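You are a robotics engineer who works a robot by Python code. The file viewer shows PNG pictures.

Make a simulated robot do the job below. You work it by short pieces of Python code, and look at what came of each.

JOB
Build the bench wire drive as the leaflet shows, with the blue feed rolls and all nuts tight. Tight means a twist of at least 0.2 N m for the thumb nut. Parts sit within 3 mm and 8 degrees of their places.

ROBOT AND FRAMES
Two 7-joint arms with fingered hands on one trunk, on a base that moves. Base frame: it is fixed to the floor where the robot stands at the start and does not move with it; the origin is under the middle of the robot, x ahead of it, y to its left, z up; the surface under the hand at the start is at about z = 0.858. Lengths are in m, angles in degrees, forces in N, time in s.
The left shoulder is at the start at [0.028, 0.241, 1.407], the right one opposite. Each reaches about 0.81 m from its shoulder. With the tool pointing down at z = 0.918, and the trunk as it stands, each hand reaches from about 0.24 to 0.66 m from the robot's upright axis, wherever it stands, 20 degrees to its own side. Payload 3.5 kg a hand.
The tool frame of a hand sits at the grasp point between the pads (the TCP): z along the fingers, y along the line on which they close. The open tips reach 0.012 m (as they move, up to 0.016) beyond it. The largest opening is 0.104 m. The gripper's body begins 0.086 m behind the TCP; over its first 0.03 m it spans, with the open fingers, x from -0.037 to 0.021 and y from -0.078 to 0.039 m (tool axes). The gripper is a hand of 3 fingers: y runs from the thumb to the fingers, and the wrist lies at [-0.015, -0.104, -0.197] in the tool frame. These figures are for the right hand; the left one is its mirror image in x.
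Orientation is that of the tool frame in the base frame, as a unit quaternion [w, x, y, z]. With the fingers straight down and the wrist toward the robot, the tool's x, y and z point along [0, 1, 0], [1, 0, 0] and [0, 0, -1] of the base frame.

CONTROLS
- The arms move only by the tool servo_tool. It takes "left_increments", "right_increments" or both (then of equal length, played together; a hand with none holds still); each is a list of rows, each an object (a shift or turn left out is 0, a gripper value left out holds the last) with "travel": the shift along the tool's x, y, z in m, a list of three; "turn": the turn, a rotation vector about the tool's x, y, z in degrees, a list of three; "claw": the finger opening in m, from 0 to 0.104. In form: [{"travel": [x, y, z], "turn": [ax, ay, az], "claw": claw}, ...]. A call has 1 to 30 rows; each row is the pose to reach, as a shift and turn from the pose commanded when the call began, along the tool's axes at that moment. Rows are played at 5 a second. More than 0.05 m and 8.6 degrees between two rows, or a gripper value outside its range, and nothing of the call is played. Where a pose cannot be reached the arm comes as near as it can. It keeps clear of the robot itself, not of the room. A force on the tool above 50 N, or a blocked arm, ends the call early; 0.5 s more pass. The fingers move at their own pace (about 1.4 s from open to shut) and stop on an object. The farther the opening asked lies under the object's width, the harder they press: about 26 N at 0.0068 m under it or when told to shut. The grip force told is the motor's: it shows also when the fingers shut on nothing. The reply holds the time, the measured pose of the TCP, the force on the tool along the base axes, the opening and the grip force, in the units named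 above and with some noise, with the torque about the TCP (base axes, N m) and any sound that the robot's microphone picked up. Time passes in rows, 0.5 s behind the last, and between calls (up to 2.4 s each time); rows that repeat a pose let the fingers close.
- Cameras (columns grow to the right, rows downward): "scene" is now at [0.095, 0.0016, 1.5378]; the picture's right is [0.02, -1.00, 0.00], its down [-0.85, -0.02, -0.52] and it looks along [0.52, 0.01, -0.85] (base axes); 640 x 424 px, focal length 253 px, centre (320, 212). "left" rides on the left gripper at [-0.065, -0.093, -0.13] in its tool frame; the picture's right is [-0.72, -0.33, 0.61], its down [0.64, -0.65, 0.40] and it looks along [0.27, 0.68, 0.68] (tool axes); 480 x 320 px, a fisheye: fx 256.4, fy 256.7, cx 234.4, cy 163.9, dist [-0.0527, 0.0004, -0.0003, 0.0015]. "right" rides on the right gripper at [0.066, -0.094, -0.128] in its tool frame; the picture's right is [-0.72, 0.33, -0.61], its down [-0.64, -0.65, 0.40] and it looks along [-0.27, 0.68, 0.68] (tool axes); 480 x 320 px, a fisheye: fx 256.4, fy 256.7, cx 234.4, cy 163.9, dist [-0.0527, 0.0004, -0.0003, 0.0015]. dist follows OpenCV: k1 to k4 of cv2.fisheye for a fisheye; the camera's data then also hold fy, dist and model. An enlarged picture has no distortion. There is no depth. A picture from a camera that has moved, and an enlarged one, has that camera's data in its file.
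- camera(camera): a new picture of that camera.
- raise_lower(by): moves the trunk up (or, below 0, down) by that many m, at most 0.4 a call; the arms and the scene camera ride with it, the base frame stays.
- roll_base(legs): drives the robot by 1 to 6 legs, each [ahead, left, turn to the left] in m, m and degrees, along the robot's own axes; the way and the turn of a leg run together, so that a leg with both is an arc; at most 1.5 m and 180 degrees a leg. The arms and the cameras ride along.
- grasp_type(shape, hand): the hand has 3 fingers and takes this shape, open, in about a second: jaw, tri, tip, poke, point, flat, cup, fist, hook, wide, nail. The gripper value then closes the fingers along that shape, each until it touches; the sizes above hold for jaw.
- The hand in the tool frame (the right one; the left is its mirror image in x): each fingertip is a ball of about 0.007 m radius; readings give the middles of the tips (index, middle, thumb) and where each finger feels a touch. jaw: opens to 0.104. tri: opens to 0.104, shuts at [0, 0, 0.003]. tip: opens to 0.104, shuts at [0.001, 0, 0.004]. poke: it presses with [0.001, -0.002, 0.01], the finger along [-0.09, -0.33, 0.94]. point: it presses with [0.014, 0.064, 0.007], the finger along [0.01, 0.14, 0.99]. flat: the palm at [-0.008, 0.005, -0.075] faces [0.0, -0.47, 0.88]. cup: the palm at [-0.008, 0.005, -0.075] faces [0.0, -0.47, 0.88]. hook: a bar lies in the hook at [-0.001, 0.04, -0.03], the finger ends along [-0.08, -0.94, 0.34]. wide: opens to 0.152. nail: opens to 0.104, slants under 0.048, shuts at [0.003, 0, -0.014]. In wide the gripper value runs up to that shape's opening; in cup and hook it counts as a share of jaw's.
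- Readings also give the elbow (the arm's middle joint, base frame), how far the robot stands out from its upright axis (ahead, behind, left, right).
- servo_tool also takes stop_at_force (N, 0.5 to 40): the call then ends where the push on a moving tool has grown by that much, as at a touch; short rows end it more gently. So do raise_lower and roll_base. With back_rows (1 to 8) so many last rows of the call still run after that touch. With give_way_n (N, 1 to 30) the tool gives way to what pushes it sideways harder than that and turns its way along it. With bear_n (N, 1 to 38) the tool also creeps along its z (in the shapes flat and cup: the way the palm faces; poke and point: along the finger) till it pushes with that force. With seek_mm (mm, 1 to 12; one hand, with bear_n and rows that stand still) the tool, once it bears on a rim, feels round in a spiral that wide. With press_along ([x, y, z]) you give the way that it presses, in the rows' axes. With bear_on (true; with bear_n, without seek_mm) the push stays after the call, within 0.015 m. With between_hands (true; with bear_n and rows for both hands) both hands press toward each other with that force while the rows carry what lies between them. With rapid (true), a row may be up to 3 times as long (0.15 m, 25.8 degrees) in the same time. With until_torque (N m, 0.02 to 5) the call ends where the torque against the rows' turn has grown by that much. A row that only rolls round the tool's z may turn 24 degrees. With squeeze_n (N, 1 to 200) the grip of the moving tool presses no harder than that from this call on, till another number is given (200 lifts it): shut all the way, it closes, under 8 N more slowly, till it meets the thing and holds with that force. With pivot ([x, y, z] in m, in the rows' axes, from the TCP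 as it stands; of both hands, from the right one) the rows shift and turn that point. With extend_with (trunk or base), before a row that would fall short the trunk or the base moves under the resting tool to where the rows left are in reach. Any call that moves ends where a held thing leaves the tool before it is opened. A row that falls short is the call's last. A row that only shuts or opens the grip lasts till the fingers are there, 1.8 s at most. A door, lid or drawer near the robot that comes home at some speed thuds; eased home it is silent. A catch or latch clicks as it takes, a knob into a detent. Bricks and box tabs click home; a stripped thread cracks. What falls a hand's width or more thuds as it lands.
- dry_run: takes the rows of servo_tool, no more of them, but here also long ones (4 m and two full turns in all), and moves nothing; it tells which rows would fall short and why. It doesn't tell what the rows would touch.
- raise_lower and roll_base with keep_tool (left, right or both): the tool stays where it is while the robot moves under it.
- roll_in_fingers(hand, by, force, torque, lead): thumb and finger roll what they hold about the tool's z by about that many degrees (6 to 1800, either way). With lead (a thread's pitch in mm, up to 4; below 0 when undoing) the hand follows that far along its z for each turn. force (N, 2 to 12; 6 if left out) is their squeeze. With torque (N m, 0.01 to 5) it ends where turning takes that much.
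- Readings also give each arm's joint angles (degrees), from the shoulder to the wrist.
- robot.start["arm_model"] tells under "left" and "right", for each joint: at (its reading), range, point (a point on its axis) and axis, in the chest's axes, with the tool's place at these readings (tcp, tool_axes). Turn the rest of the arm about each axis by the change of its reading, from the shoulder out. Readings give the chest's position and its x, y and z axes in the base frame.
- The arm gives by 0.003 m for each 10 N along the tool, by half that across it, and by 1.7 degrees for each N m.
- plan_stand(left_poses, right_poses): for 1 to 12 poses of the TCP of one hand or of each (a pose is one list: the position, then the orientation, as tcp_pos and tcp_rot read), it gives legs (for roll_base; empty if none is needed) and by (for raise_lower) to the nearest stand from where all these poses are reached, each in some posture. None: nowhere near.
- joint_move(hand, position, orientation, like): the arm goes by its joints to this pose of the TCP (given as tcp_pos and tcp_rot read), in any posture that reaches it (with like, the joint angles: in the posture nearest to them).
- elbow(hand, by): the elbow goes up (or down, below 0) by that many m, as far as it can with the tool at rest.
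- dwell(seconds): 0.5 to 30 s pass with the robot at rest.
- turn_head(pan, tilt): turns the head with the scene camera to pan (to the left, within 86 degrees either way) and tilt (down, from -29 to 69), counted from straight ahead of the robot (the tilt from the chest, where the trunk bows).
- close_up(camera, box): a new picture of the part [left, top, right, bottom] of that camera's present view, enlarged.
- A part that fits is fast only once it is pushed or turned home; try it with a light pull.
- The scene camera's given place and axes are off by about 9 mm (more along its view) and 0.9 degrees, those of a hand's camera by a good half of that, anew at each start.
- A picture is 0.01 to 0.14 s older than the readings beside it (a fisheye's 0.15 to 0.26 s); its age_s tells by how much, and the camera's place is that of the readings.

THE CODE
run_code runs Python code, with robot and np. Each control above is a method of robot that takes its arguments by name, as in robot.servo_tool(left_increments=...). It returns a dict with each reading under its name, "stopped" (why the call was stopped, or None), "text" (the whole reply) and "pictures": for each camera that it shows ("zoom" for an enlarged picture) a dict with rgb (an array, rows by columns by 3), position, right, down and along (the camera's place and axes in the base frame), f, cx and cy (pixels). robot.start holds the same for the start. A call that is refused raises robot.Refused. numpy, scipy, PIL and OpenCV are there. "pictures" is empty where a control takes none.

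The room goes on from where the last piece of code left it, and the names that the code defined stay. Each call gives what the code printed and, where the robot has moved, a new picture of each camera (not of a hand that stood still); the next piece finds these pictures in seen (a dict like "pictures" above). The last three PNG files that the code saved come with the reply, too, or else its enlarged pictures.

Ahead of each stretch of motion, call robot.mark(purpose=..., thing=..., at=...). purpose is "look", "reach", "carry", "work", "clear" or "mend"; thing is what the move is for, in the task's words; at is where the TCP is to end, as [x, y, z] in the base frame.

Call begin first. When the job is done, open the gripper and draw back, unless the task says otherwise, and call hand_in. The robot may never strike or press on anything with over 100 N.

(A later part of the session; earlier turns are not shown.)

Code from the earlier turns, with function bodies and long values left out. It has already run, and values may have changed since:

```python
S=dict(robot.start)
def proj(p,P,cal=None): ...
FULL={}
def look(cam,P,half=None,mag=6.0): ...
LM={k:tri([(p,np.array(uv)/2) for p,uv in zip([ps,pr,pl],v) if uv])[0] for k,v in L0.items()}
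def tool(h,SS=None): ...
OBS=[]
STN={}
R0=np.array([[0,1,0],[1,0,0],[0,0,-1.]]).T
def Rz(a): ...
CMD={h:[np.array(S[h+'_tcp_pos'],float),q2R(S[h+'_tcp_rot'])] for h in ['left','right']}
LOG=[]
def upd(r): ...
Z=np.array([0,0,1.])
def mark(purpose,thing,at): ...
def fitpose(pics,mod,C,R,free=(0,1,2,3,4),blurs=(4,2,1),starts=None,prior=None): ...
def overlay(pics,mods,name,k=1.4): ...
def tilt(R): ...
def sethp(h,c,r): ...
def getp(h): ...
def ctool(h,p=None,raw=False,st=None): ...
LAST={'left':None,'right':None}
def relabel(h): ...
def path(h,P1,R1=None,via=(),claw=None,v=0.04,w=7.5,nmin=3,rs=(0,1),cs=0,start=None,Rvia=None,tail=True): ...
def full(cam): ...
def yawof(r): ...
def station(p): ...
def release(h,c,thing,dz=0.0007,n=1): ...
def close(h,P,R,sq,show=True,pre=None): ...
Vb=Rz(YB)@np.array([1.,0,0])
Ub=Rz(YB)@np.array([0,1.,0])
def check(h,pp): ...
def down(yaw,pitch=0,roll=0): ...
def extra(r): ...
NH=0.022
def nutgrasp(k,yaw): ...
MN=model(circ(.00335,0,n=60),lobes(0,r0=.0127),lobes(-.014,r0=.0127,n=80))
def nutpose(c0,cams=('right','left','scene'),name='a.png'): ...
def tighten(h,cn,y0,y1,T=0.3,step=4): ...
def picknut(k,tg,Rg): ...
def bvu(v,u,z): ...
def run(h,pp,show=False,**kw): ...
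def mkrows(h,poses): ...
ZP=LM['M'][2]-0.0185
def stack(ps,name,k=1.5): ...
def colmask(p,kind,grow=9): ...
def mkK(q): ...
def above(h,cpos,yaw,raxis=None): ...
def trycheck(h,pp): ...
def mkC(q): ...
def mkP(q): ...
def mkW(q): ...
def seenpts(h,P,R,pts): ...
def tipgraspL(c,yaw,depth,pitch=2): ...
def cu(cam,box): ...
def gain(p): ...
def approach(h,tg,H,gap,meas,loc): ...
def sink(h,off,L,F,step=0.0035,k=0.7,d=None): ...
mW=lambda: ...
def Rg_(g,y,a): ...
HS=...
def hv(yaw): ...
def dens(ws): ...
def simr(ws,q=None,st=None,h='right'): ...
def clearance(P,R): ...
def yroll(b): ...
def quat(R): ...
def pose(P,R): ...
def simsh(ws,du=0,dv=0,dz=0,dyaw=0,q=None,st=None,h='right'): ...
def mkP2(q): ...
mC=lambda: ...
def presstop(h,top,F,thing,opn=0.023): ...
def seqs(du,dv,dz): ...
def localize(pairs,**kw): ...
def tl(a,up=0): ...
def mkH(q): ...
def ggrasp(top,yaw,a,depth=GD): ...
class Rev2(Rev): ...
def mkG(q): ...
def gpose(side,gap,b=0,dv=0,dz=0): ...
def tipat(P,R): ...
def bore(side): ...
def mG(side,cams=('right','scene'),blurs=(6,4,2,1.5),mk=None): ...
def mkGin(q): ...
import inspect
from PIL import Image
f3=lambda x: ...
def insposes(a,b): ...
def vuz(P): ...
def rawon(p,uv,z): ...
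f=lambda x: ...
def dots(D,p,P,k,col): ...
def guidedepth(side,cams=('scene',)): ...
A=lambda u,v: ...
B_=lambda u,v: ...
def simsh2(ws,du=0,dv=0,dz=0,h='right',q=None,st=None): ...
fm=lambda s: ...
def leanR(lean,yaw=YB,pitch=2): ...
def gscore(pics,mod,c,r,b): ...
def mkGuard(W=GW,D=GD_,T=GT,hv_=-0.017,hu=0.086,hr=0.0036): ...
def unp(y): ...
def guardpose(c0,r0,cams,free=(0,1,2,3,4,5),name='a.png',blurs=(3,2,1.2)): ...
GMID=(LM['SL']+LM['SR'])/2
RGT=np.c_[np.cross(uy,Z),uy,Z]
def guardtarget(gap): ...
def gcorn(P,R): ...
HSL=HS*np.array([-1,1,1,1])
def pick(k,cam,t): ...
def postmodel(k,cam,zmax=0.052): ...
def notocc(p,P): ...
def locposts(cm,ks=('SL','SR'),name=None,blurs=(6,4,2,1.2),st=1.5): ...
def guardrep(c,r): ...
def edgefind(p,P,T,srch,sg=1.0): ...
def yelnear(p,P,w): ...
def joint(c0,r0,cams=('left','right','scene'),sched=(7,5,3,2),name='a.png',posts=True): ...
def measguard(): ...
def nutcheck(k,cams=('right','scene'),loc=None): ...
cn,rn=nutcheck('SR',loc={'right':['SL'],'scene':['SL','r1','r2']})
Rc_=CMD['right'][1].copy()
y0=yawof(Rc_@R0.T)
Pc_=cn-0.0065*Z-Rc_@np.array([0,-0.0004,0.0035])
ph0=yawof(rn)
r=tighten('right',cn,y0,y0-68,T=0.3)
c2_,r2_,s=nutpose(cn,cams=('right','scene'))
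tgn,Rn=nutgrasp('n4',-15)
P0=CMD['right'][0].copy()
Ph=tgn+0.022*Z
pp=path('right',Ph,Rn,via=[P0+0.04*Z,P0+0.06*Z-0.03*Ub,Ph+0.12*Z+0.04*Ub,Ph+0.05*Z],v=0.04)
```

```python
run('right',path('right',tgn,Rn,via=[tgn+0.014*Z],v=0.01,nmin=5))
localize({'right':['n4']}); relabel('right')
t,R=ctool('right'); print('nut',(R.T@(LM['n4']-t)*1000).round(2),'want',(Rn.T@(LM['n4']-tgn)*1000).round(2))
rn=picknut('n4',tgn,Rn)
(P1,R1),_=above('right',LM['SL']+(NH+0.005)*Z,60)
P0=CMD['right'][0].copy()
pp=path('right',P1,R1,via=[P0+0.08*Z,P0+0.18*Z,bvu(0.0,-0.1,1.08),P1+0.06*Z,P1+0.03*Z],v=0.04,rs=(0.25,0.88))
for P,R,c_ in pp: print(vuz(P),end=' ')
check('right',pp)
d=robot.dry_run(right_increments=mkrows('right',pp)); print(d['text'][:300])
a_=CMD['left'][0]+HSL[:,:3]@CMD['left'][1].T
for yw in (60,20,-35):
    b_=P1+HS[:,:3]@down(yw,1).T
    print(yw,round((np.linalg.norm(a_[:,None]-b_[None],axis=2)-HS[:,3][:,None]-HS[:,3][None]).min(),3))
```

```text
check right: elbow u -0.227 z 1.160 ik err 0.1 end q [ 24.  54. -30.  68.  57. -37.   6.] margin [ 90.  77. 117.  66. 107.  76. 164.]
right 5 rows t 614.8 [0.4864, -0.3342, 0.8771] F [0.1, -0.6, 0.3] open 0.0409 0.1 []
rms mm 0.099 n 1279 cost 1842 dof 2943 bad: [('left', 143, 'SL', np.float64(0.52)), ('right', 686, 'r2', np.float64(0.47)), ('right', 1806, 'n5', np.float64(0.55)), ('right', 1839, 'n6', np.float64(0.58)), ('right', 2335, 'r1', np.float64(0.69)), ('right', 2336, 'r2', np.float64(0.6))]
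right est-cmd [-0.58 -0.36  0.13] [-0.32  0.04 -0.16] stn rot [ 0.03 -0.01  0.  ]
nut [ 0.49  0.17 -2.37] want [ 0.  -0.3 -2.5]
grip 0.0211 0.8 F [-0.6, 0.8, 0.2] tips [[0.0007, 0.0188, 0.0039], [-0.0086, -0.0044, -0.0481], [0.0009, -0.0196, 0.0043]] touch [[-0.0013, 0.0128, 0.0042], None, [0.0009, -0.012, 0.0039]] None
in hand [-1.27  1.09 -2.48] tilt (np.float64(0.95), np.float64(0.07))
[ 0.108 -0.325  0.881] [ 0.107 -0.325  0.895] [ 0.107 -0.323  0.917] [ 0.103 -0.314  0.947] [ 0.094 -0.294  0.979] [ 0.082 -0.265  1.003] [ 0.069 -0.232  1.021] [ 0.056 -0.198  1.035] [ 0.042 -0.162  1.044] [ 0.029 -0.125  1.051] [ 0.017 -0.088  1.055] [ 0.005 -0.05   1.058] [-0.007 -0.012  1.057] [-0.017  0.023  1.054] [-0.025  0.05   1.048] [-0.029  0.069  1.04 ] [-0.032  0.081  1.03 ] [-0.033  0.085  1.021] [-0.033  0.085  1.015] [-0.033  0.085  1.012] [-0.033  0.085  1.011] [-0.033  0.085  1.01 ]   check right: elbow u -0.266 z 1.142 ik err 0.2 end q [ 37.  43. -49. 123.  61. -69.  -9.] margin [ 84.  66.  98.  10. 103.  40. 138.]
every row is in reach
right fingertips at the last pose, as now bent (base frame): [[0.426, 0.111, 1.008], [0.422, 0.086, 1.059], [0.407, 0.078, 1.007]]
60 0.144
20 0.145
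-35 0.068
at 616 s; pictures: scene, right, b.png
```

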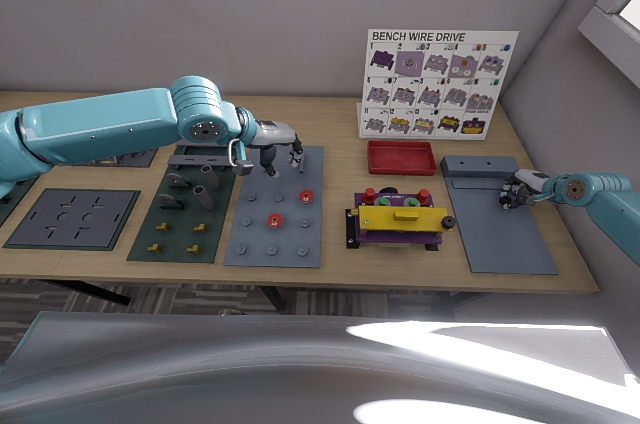

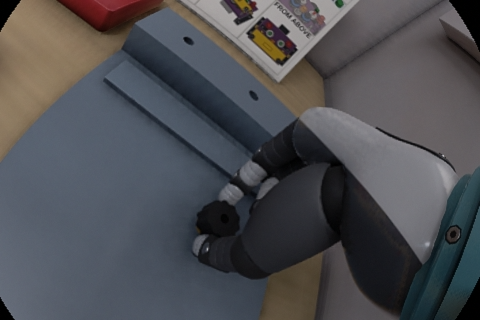

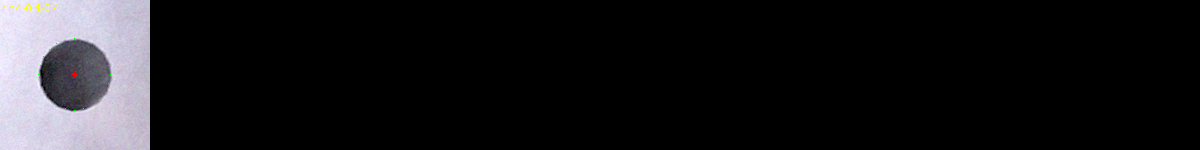

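```python
mark('carry','thumb nut for the left stud',P1-0.016*Z)
run('right',[(CMD['right'][0],CMD['right'][1],None)]+pp); print(S['right_elbow'],S['right_joint angles'])
for cm in ('left','right','scene'): full(cm)
print({cm:[(k,proj(FULL[cm],LM[k]).round().tolist()) for k in ('SL','r1','r2')] for cm in ('left','right')})
stack([look(cm,LM['SL']+0.005*Z,0.03) for cm in ('right','left','scene')],'c.png',1.1)
```

```text
check right: elbow u -0.266 z 1.142 ik err 0.2 end q [ 37.  43. -49. 123.  61. -69.  -9.] margin [ 84.  66.  98.  10. 103.  40. 138.]
right 23 rows t 620.6 [0.4163, 0.0939, 1.0102] F [0.2, 0.0, -0.2] open 0.0177 5.6 []
[0.1907, -0.2057, 1.1433] [37.7, 42.5, -49.9, 123.0, 61.6, -69.0, -8.5]
{'left': [('SL', [397.0, 46.0]), ('r1', [304.0, 217.0]), ('r2', [350.0, 292.0])], 'right': [('SL', [203.0, 226.0]), ('r1', [250.0, 179.0]), ('r2', [213.0, 119.0])]}
at 621 s; pictures: scene, right, c.png
```

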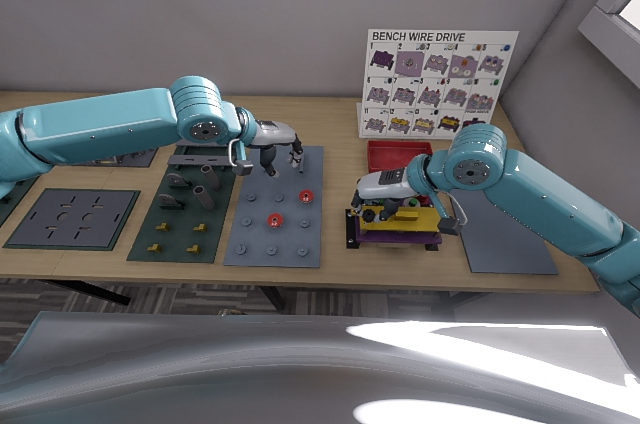

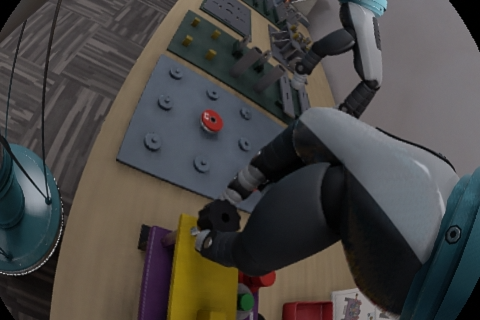

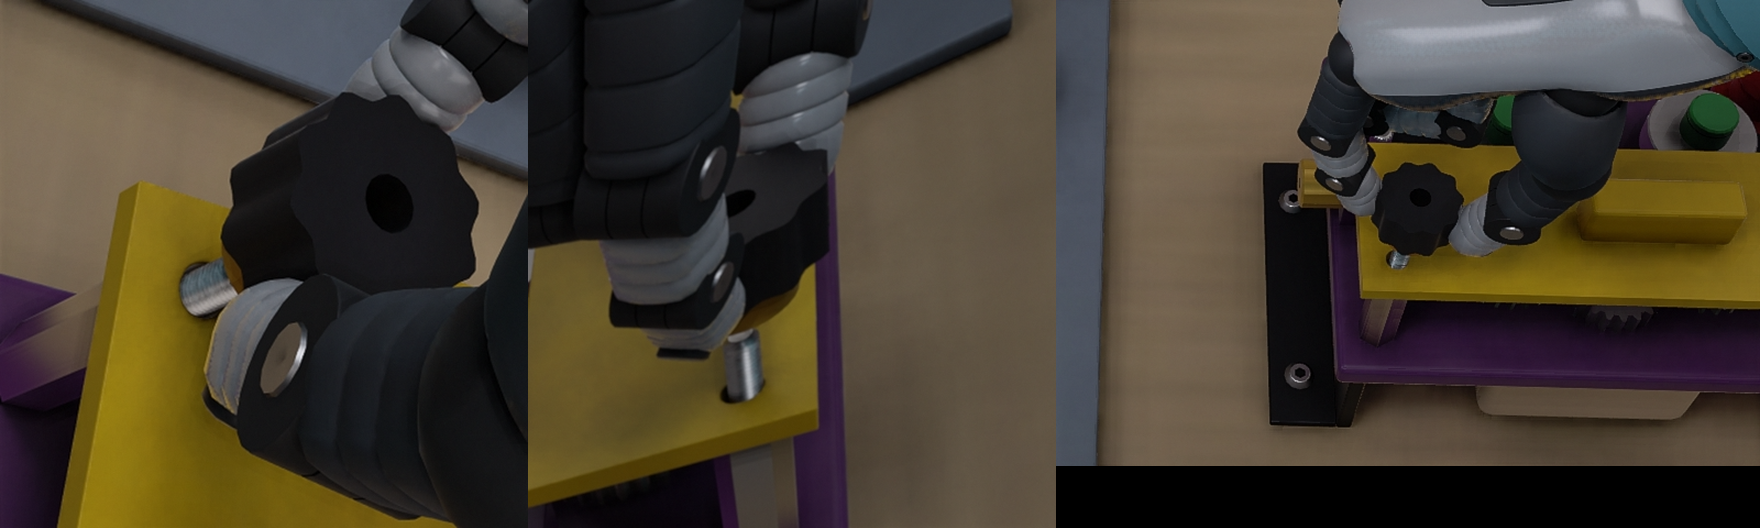

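```python
localize({'right':['r2'],'scene':['r1','r2'],'left':['r1','r2']})
def joint1(c0,r0,cams,ks,sched=(7,5,3,2),name='c.png'):
    global look
    src=inspect.getsource(joint).replace("def joint(","def _j(").replace("for k,s_ in (('SL',1),('SR',-1)):","for k,s_ in [x for x in (('SL',1),('SR',-1)) if x[0] in KSJ[cm]]:")
    g=globals(); g['KSJ']=ks; exec(src,g); return g['_j'](c0,r0,cams=cams,sched=sched,name=name)
cGd,rGd=joint1(guardtarget(-0.020)+0.0005*Ub,RGT,('right','left','scene'),{'right':['SL'],'left':['SL'],'scene':['SL','SR']}); guardrep(cGd,rGd)
relabel('right')
cn0,rn0=getp('right'); cn,rn,s=nutpose(cn0,cams=('right','left','scene')); print(f(cn-cn0),s,'bottom off',f(cn-NH*Z-LM['SL']))
ps=[look(cm,cn-0.012*Z,0.02) for cm in ('right','left','scene')]
c2_,r2_,s2=fitpose(ps,MN,cn,rn,free=[0,1,2,3,4,5],blurs=(3,1.5,1)); print('6dof',f(c2_-NH*r2_[:,2]-LM['SL']),tilt(r2_),s2,S['right_fingertips'],S.get('right_touch'))
```

```text
rms mm 0.098 n 1284 cost 1845 dof 2956 bad: [('left', 143, 'SL', np.float64(0.52)), ('right', 686, 'r2', np.float64(0.47)), ('right', 1806, 'n5', np.float64(0.55)), ('right', 1839, 'n6', np.float64(0.58)), ('right', 2335, 'r1', np.float64(0.69)), ('right', 2336, 'r2', np.float64(0.6))]
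right est-cmd [ 0.08 -0.59  0.06] [0.18 0.23 0.17] stn rot [0.08 0.02 0.02]
left est-cmd [ 1.75 -2.11  1.23] [ 0.05 -0.15 -0.24] stn rot [ 0.01  0.02 -0.02]
med resid px 0.30 n 634 cams [[-0.6, 1.2, -2.5, -1.3, -0.7, 0.8], [0.4, -0.2, -0.4, 3.9, -1.7, 4.7], [-0.2, 0.0, -0.0, 0.1, -0.0, 0.3]]
SL hole off (v,u,z) [  0.55   0.67 -19.8 ]
SR hole off (v,u,z) [  1.49   0.61 -22.45]
rot (roll,pitch,yaw) [ 0.94 -0.65  0.31]
[-0.44  0.08  1.52] 7.47790402311295 bottom off [-0.69  0.39  5.83]
6dof [-0.98 -0.01  6.02] (np.float64(0.63), np.float64(0.88)) 7.48103095529993 [[-0.0003, 0.0168, 0.0044], [-0.0091, -0.0033, -0.0594], [-0.0005, -0.018, 0.003]] [[-0.001, 0.0131, 0.0046], None, [0.0008, -0.0119, 0.0024]]
at 621 s; pictures: b.png, c.png, a.png
```

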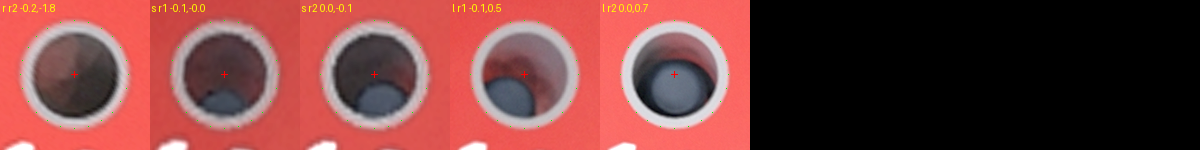

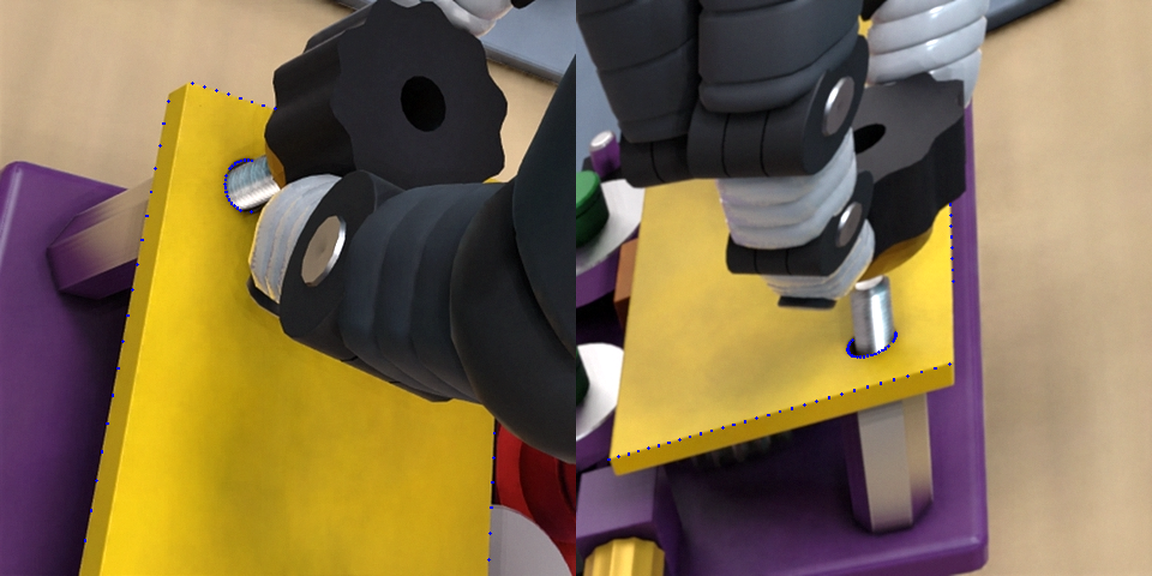

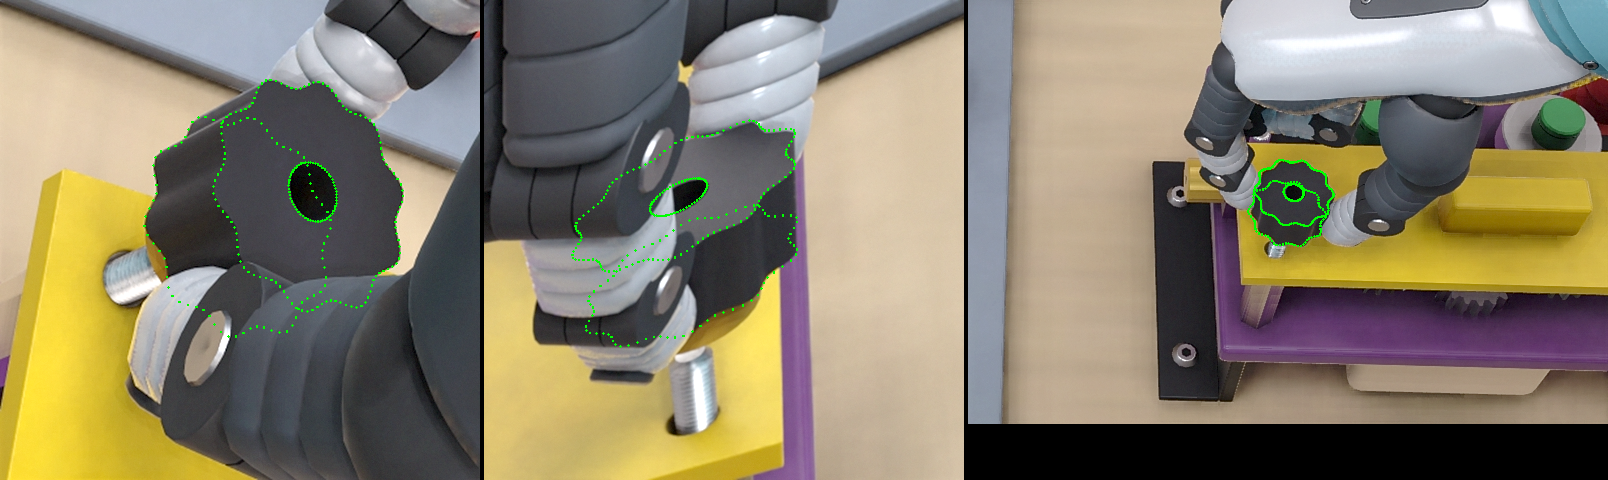

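```python
sethp('right',cn,rn)
z0=S['right_tcp_pos'][2]
sink('right',-0.00085*Vb+0.0002*Ub,0.022,3,step=0.0035,k=0.9)
print('sank',(z0-S['right_tcp_pos'][2])*1000,S['right_fingertips'])
cn,rn=nutcheck('SL',cams=('right','scene','left'),loc={'right':['r2'],'scene':['r1','r2'],'left':['r1','r2']}); relabel('right')
```

```text
in hand [-0.83  1.04 -4.  ] tilt (np.float64(0.96), np.float64(0.08))
stopped in row 8 (right hand): the force on the tool changed by as much as was asked; the commanded pose now lies on the row's line, as far along as the tool got [] [0.4, -0.2, 1.0]
sank 18.199999999999996 [[0.0006, 0.0179, 0.0034], [-0.0091, -0.0033, -0.0594], [0.0001, -0.0169, 0.0025]]
rms mm 0.199 n 1289 cost 2198 dof 2972 bad: [('right', 686, 'r2', np.float64(0.47)), ('right', 1806, 'n5', np.float64(0.55)), ('right', 1839, 'n6', np.float64(0.58)), ('right', 2335, 'r1', np.float64(0.69)), ('right', 2336, 'r2', np.float64(0.6)), ('right', 2397, 'r2', np.float64(0.63)), ('left', 2400, 'r1', np.float64(3.95)), ('left', 2401, 'r2', np.float64(4.72))]
right est-cmd [ 0.85 -0.64 -0.88] [ 0.08 -0.22  0.13] stn rot [0.1  0.1  0.03]
left est-cmd [ 1.08 -1.69  1.92] [ 0.03 -0.15 -0.18] stn rot [-0.02 -0.02 -0.08]
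nut off [-0.6   0.19  4.74] phase 25.7 6.5
at 623 s; pictures: scene, right, b.png, a.png
```

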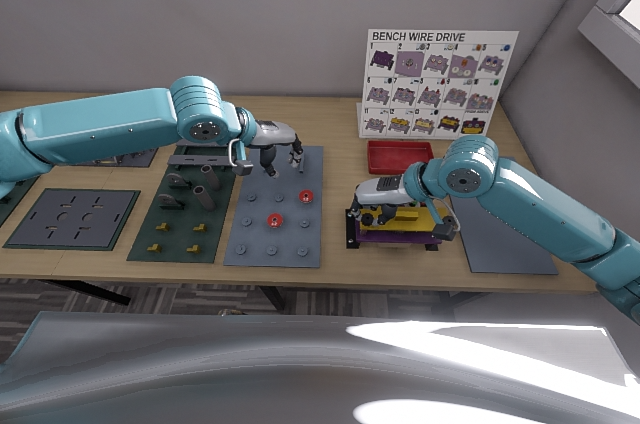

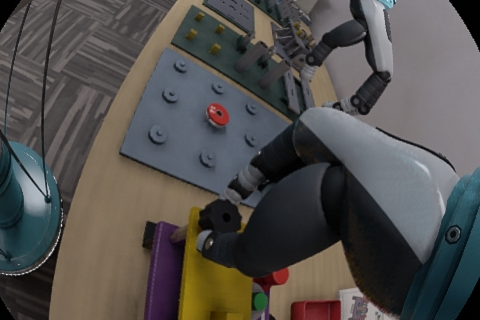

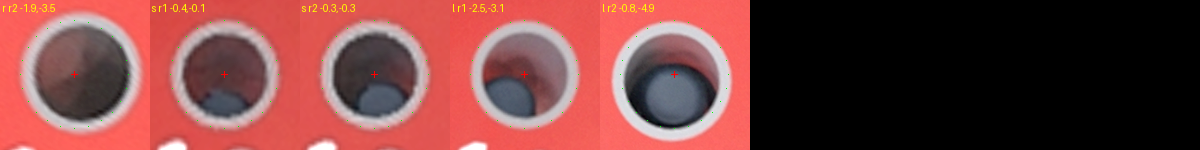

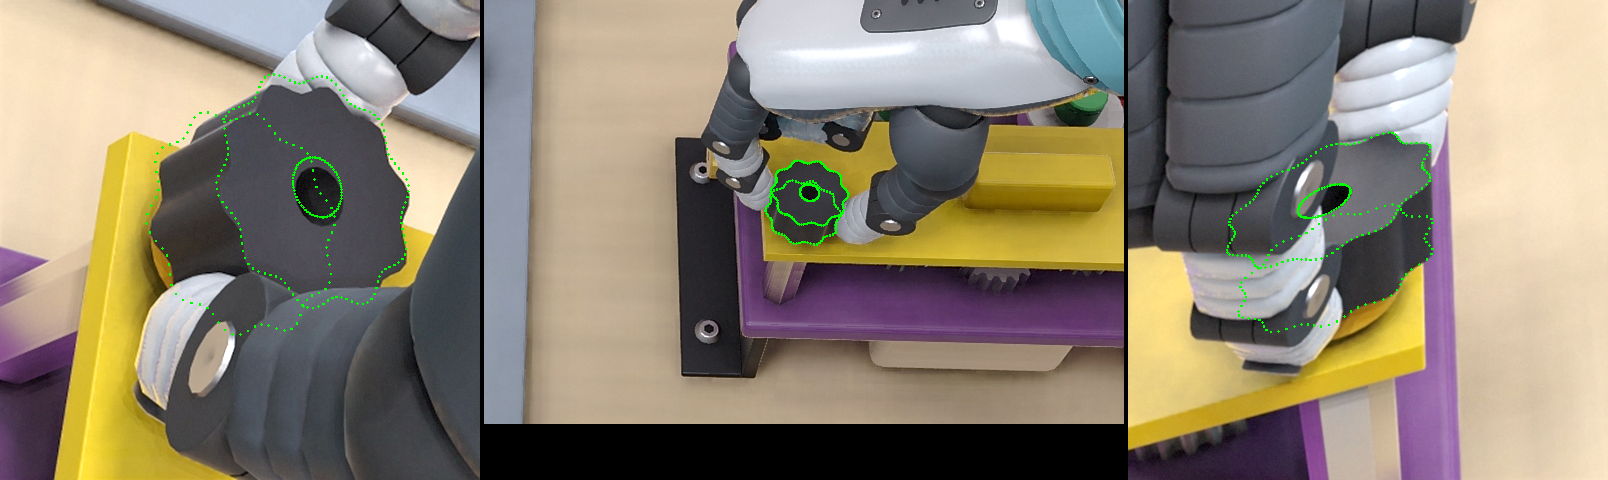

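```python
mark('work','thumb nut on the left stud',CMD['right'][0]-0.003*Z)
r=upd(robot.roll_in_fingers(hand='right',by=1300,lead=1.0,torque=0.1)); print(extra(r),r['stopped'],S['right_tcp_pos'],S['right_force'],S['right_opening'],S['clock'])
CMD['right']=list(tool('right')); LAST['right']=None
full('right');full('left'); localize({'scene':['r1','r2']})
c0=np.r_[LM['SL'][:2],ZP+0.0516+NH]
p=look('right',c0-0.012*Z,0.02)
cn,rn,s=fitpose([p],MN,c0,Rz(0),free=[0,1,5],blurs=(6,3,1),starts=[[0,0,a] for a in(0,9,18,27)]); overlay([p],[(MN,cn,rn)],'a.png',1.3)
t,R=ctool('right'); print('nut off (raw cam)',f(cn-c0),'in tool',(R.T@(cn-t)*1000).round(2),'yaw',yawof(CMD['right'][1]@R0.T),S['right_joint angles'])
stack([look(cm,c0-0.012*Z,0.025) for cm in ('left','scene')],'c.png',1.4)
```

```text
['fingers rolled: 873.0', 'strokes: 24', 'stopped: the twist at the wrist rose to the torque asked for'] the twist at the wrist rose to the torque asked for [0.4181, 0.0958, 0.9884] [0.1, 0.8, 0.4] 0.0279 689.7
rms mm 0.199 n 1291 cost 2198 dof 2976 bad: [('right', 686, 'r2', np.float64(0.47)), ('right', 1806, 'n5', np.float64(0.55)), ('right', 1839, 'n6', np.float64(0.58)), ('right', 2335, 'r1', np.float64(0.69)), ('right', 2336, 'r2', np.float64(0.6)), ('right', 2397, 'r2', np.float64(0.63)), ('left', 2400, 'r1', np.float64(3.95)), ('left', 2401, 'r2', np.float64(4.72))]
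nut off (raw cam) [-0.41 -0.22  0.  ] in tool [-0.95  0.1  -6.47] yaw 28.241043126807032 [26.4, 37.6, -48.3, 130.3, 29.6, -76.1, 26.3]
at 690 s; pictures: scene, right, b.png, a.png, c.png
```

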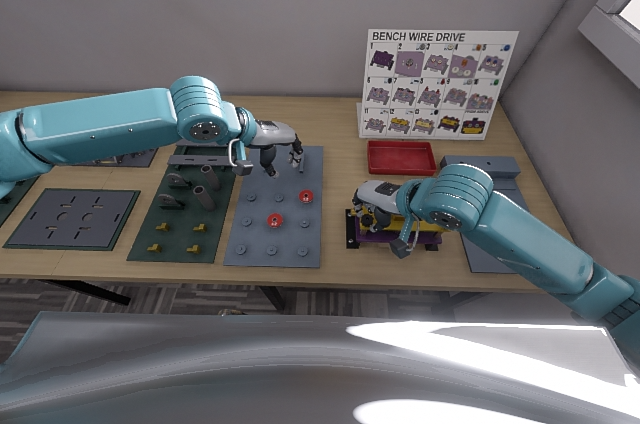

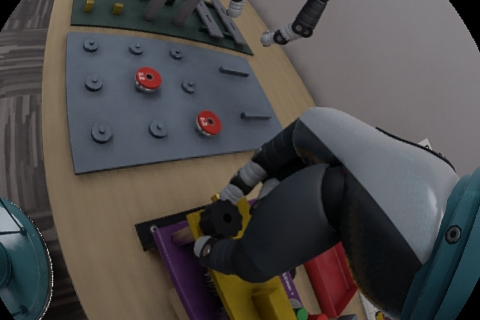

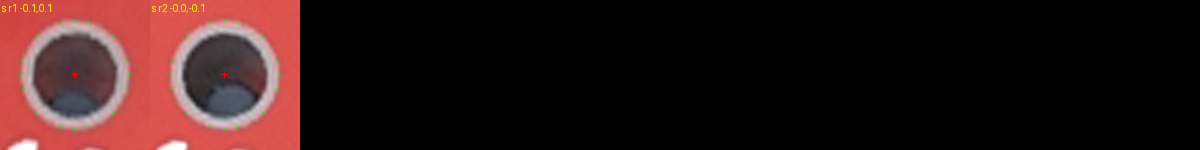

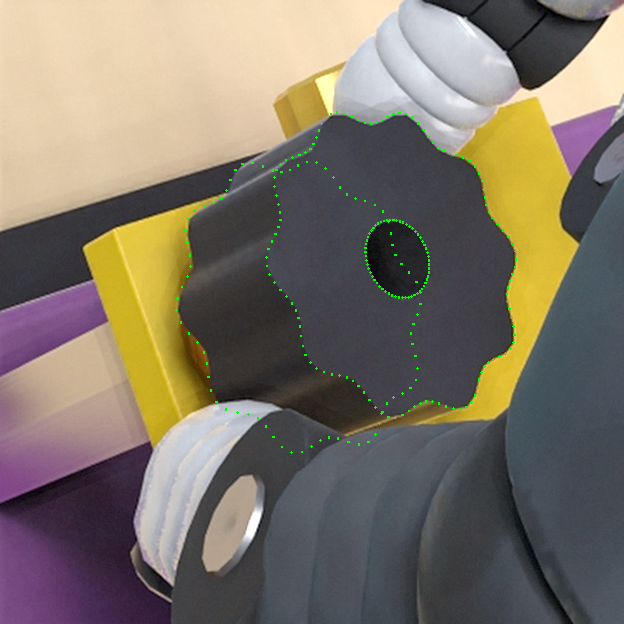

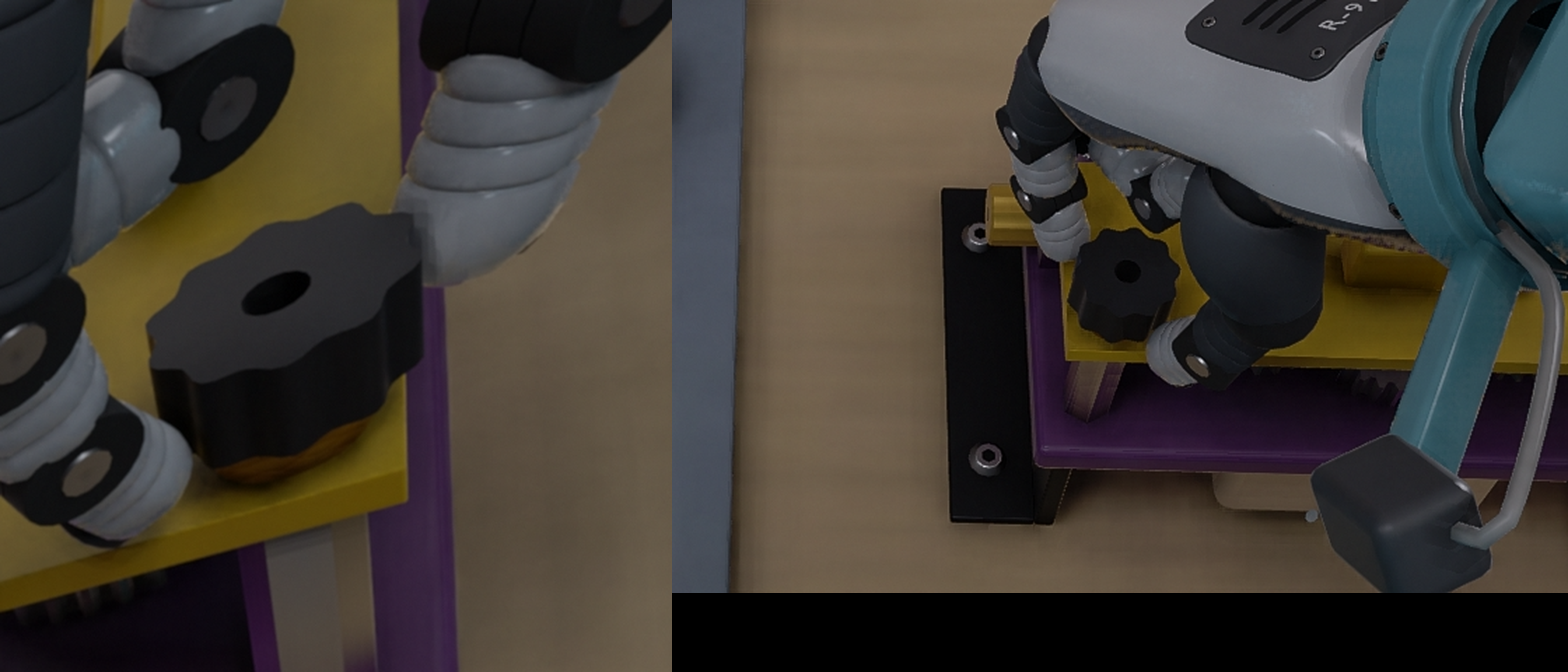

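```python
relabel('right')
Rc_=CMD['right'][1].copy(); y0=yawof(Rc_@R0.T)
Pc_=cn-0.0075*Z-Rc_@np.array([0,-0.0004,0.0035]); print(f(Pc_-CMD['right'][0]))
loc_=Rc_.T@(cn-Pc_); rows=[(cn-(Rz(-4*i)@Rc_)@loc_,Rz(-4*i)@Rc_,None) for i in range(1,18)]
d=robot.dry_run(right_increments=mkrows('right',rows)); print(d['text'][:400]); check('right',rows)
if d['text'].startswith('every row'):
    mark('work','thumb nut on the left stud',Pc_)
    close('right',Pc_,Rc_,18)
    ph0=yawof(rn)
    r=tighten('right',cn,y0,y0-68,T=0.3)
    full('right'); p=look('right',cn-0.012*Z,0.02)
    c2_,r2_,s=fitpose([p],MN,cn,Rz(0),free=[0,1,5],blurs=(6,3,1),starts=[[0,0,a] for a in(0,9,18,27)]); overlay([p],[(MN,c2_,r2_)],'a.png',1.3)
    print('phase change (mod 36)',round((yawof(r2_)-ph0)%36-36,1),f(c2_-cn),S['right_finger_force'],S['right_opening'],S.get('right_touch'))
```

```text
[ 0.91 -0.68  2.46]
every row is in reach
right fingertips at the last pose, as now bent (base frame): [[0.435, 0.081, 0.988], [0.408, 0.09, 1.039], [0.401, 0.108, 0.988]]
  check right: elbow u -0.146 z 1.032 ik err 0.1 end q [  12.    3.  -44.  124.  -31. -113.   58.] margin [ 78.  26.  95.  11. 133.   0. 105.]
grip 0.0215 8.6 F [1.7, 0.6, 0.2] tips [[0.0009, 0.0179, 0.0046], [-0.0081, -0.0039, -0.0541], [0.0, -0.0176, 0.0021]] touch [[-0.0003, 0.0135, 0.004], None, [0.0009, -0.013, 0.0035]] None
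  check right: elbow u -0.147 z 1.032 ik err 0.1 end q [  12.    3.  -44.  124.  -31. -114.   58.] margin [ 78.  26.  95.  11. 133.   0. 105.]
turned to -16.4 F [0.6, -0.6, 0.0] T [-0.03, -0.01, 0.32] tips [[0.0001, 0.0174, 0.0036], [-0.0074, -0.0036, -0.0586], [-0.0005, -0.0182, 0.0021]] stopped in row 12 (right hand): the torque grew by the amount asked; the commanded pose is now the measured one []
phase change (mod 36) -8.9 [ 1.08 -0.49  0.  ] 17.4 0.0195 [[0.0, 0.012, 0.0047], None, [-0.0002, -0.0125, 0.0022]]
at 695 s; pictures: scene, right, a.png
```

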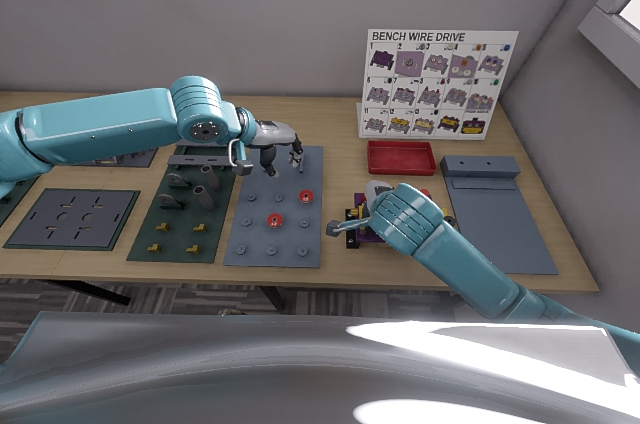

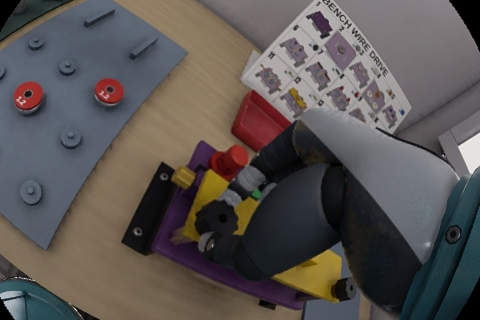

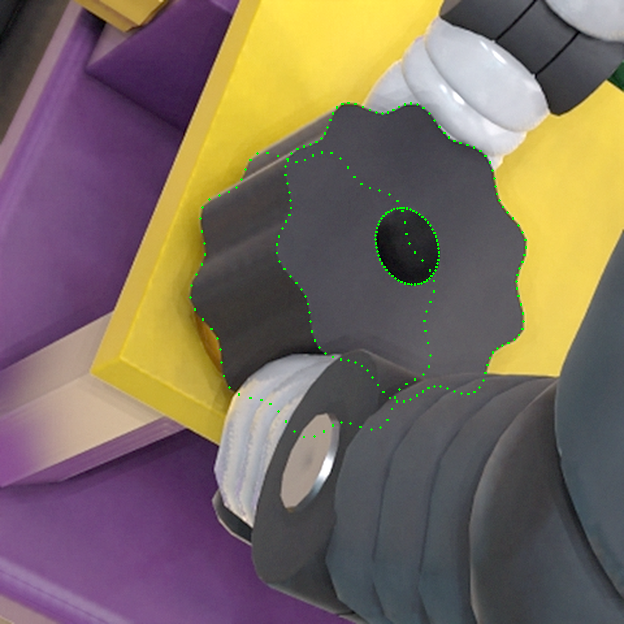

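```python
release('right',0.045,'thumb nut on the left stud')
P0=CMD['right'][0].copy(); Pe=bvu(0.0,-0.22,1.05)
pp=path('right',Pe,down(35,2),via=[P0+0.05*Z,P0+0.09*Z,bvu(-0.01,-0.1,1.07)],v=0.04,rs=(0.2,0.88))
mark('clear','bench wire drive',Pe)
run('right',pp); print(S['right_elbow'])
for cm in ('left','right','scene'): full(cm)
stack([look('scene',bvu(0.02,0,0.95),0.09)],'a.png',2.4)
stack([look('right',bvu(0.02,-0.02,0.94),0.10),look('left',bvu(0.02,0.05,0.94),0.085)],'b.png',1.9)
z=cu('scene',[450,100,503,136]); Image.fromarray(z['rgb']).resize((1280,848)).save('c.png')
```

```text
released [0.4192, 0.0942, 0.9921] [0.2, 0.7, 0.3] 0.0455 None
  check right: elbow u -0.173 z 1.034 ik err 0.2 end q [  10.   36.   25.  108.   68. -100.  -42.] margin [ 73.  27.  97.   1.  96.   1. 114.]
right 14 rows t 699.7 [0.397, -0.2104, 1.0513] F [-0.1, -0.2, 0.2] open 0.0464 0.1 []
[0.0658, -0.2245, 1.1328]
at 700 s; pictures: scene, right, a.png, b.png, c.png
```

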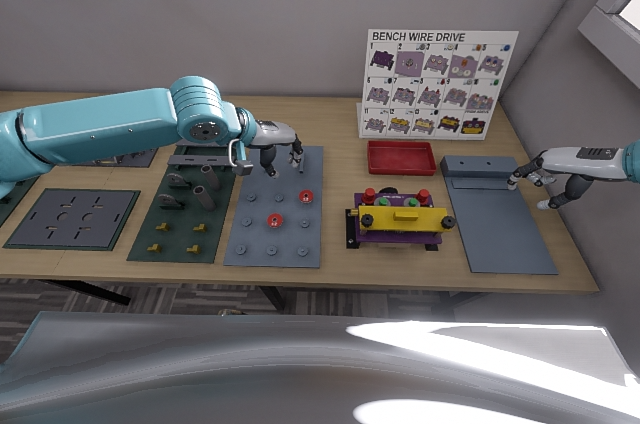

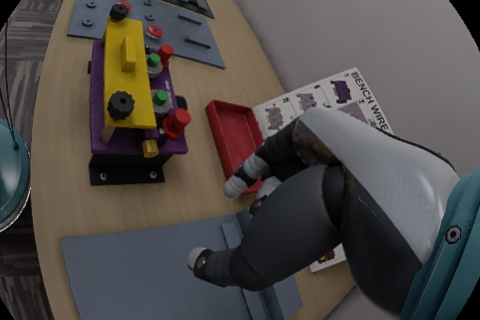

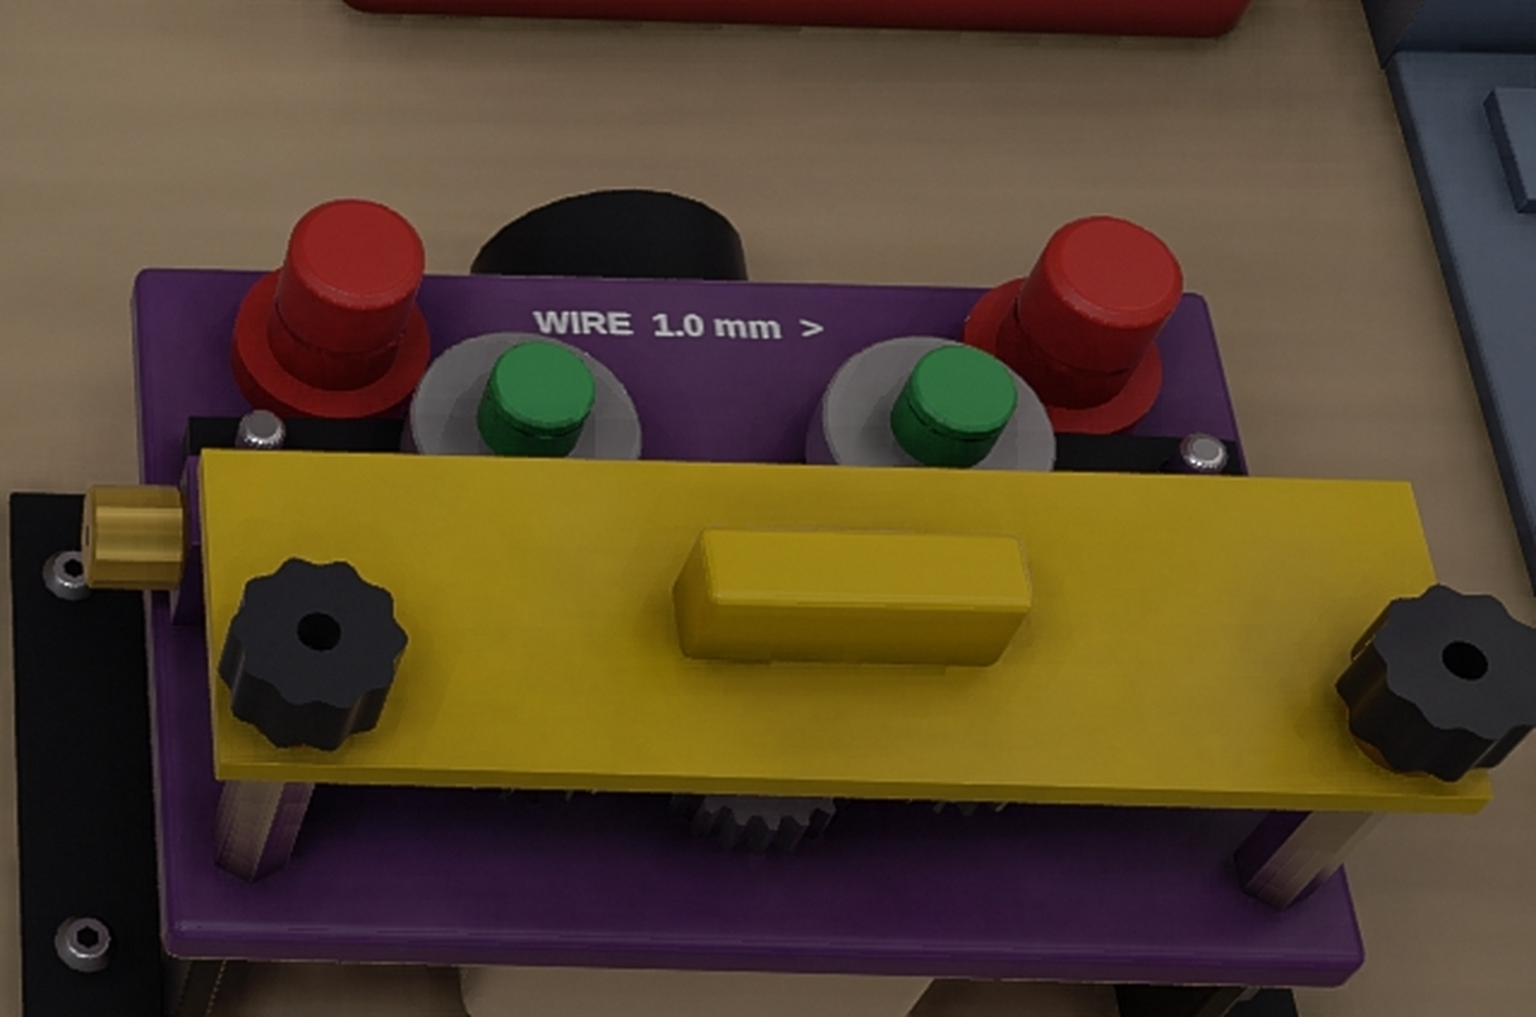

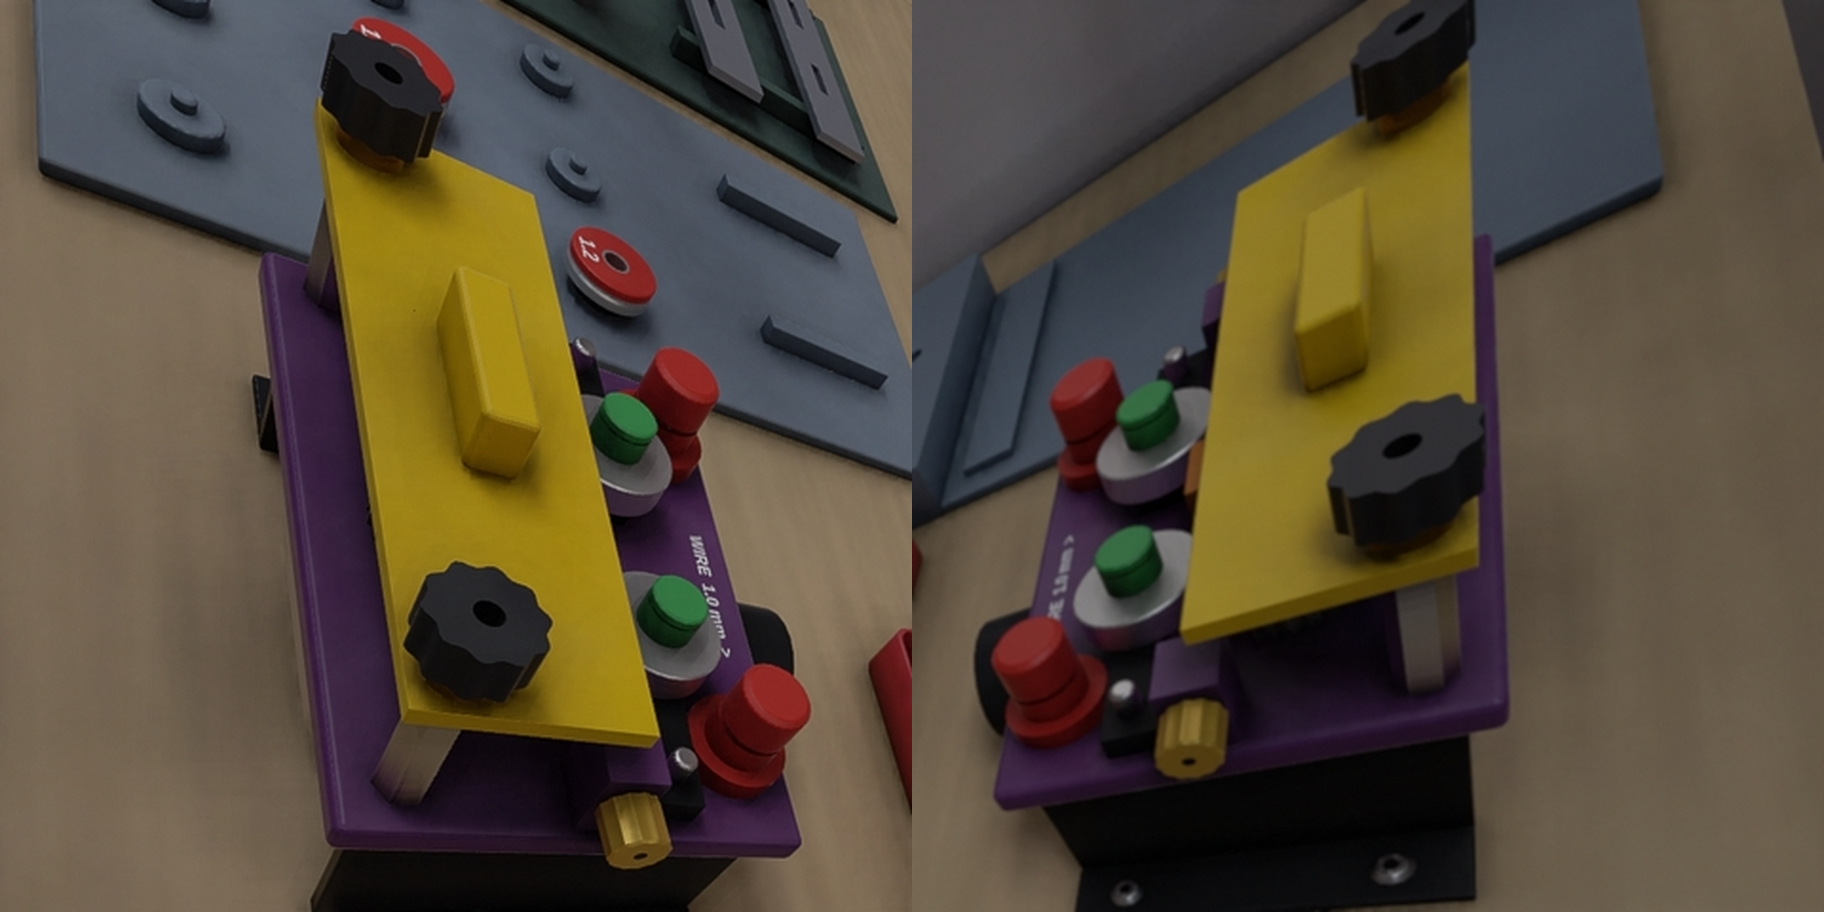

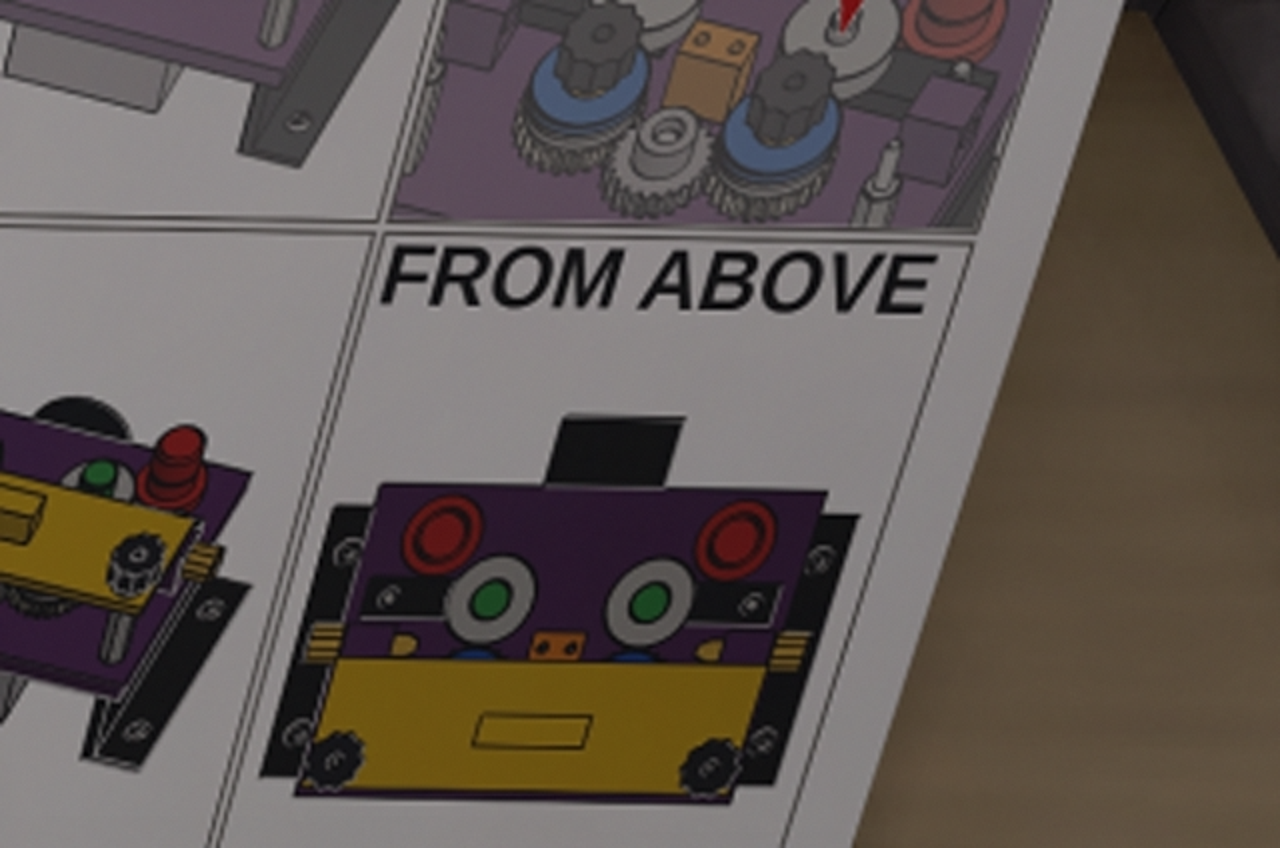

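```python
for cm in ('left','right'):
    STN[station(FULL[cm])]=np.zeros(6)
OBS[:]=[o for i,o in enumerate(OBS) if not (o['p'].get('t',0)>615 and o['p']['cam'] in('left','right'))]
localize({'scene':['r1','r2'],'right':['r1'],'left':['r1','r2']})
cGd,rGd=joint1(guardtarget(-0.020),RGT,('right','left','scene'),{'right':['SL','SR'],'left':['SL'],'scene':['SL','SR']},sched=(7,5,3,2),name='b.png'); guardrep(cGd,rGd)
for k in ('SL','SR'):
    c0=np.r_[LM[k][:2],ZP+0.0516+NH]; cn,rn,s=nutpose(c0,cams=('right','scene'),name='a.png'); print(k,'nut off seat',f(cn-c0))
guidedepth(1,cams=('scene',)); guidedepth(-1,cams=('right',))
stack([look('right',bore(-1),0.02),look('left',bore(1),0.02)],'a.png',1.5)
print(S['left_opening'],S['right_opening'],S['left_force'],S['right_force'])
```

```text
rms mm 0.099 n 1290 cost 1893 dof 2977 bad: [('left', 143, 'SL', np.float64(0.52)), ('right', 686, 'r2', np.float64(0.47)), ('right', 1806, 'n5', np.float64(0.55)), ('right', 1839, 'n6', np.float64(0.58)), ('right', 2335, 'r1', np.float64(0.69)), ('right', 2336, 'r2', np.float64(0.6))]
right est-cmd [0.   0.61 0.59] [ 0.2  -0.28 -0.04] stn rot [-0.07  0.11  0.07]
left est-cmd [ 1.73 -2.11  1.17] [ 0.06 -0.14 -0.24] stn rot [-0.    0.02 -0.02]
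med resid px 0.29 n 864 cams [[1.0, 2.2, 0.7, -1.9, 0.1, -0.4], [7.0, 0.4, -5.1, 1.7, 3.6, 2.6], [-0.7, -0.2, 0.2, 0.5, -0.6, 0.6]]
SL hole off (v,u,z) [  0.46   1.06 -19.43]
SR hole off (v,u,z) [  0.12   0.98 -19.47]
rot (roll,pitch,yaw) [ 0.07 -0.2  -0.11]
SL nut off seat [-0.28 -0.07  0.93]
SR nut off seat [-0.23  0.19  0.58]
head top v 1.8 out 16.3 7.7
head top v 1.3 out 15.8 8.4
0.0335 0.0464 [1.3, 0.1, -0.6] [-0.1, -0.2, 0.2]
at 700 s; pictures: b.png, c.png, a.png
```

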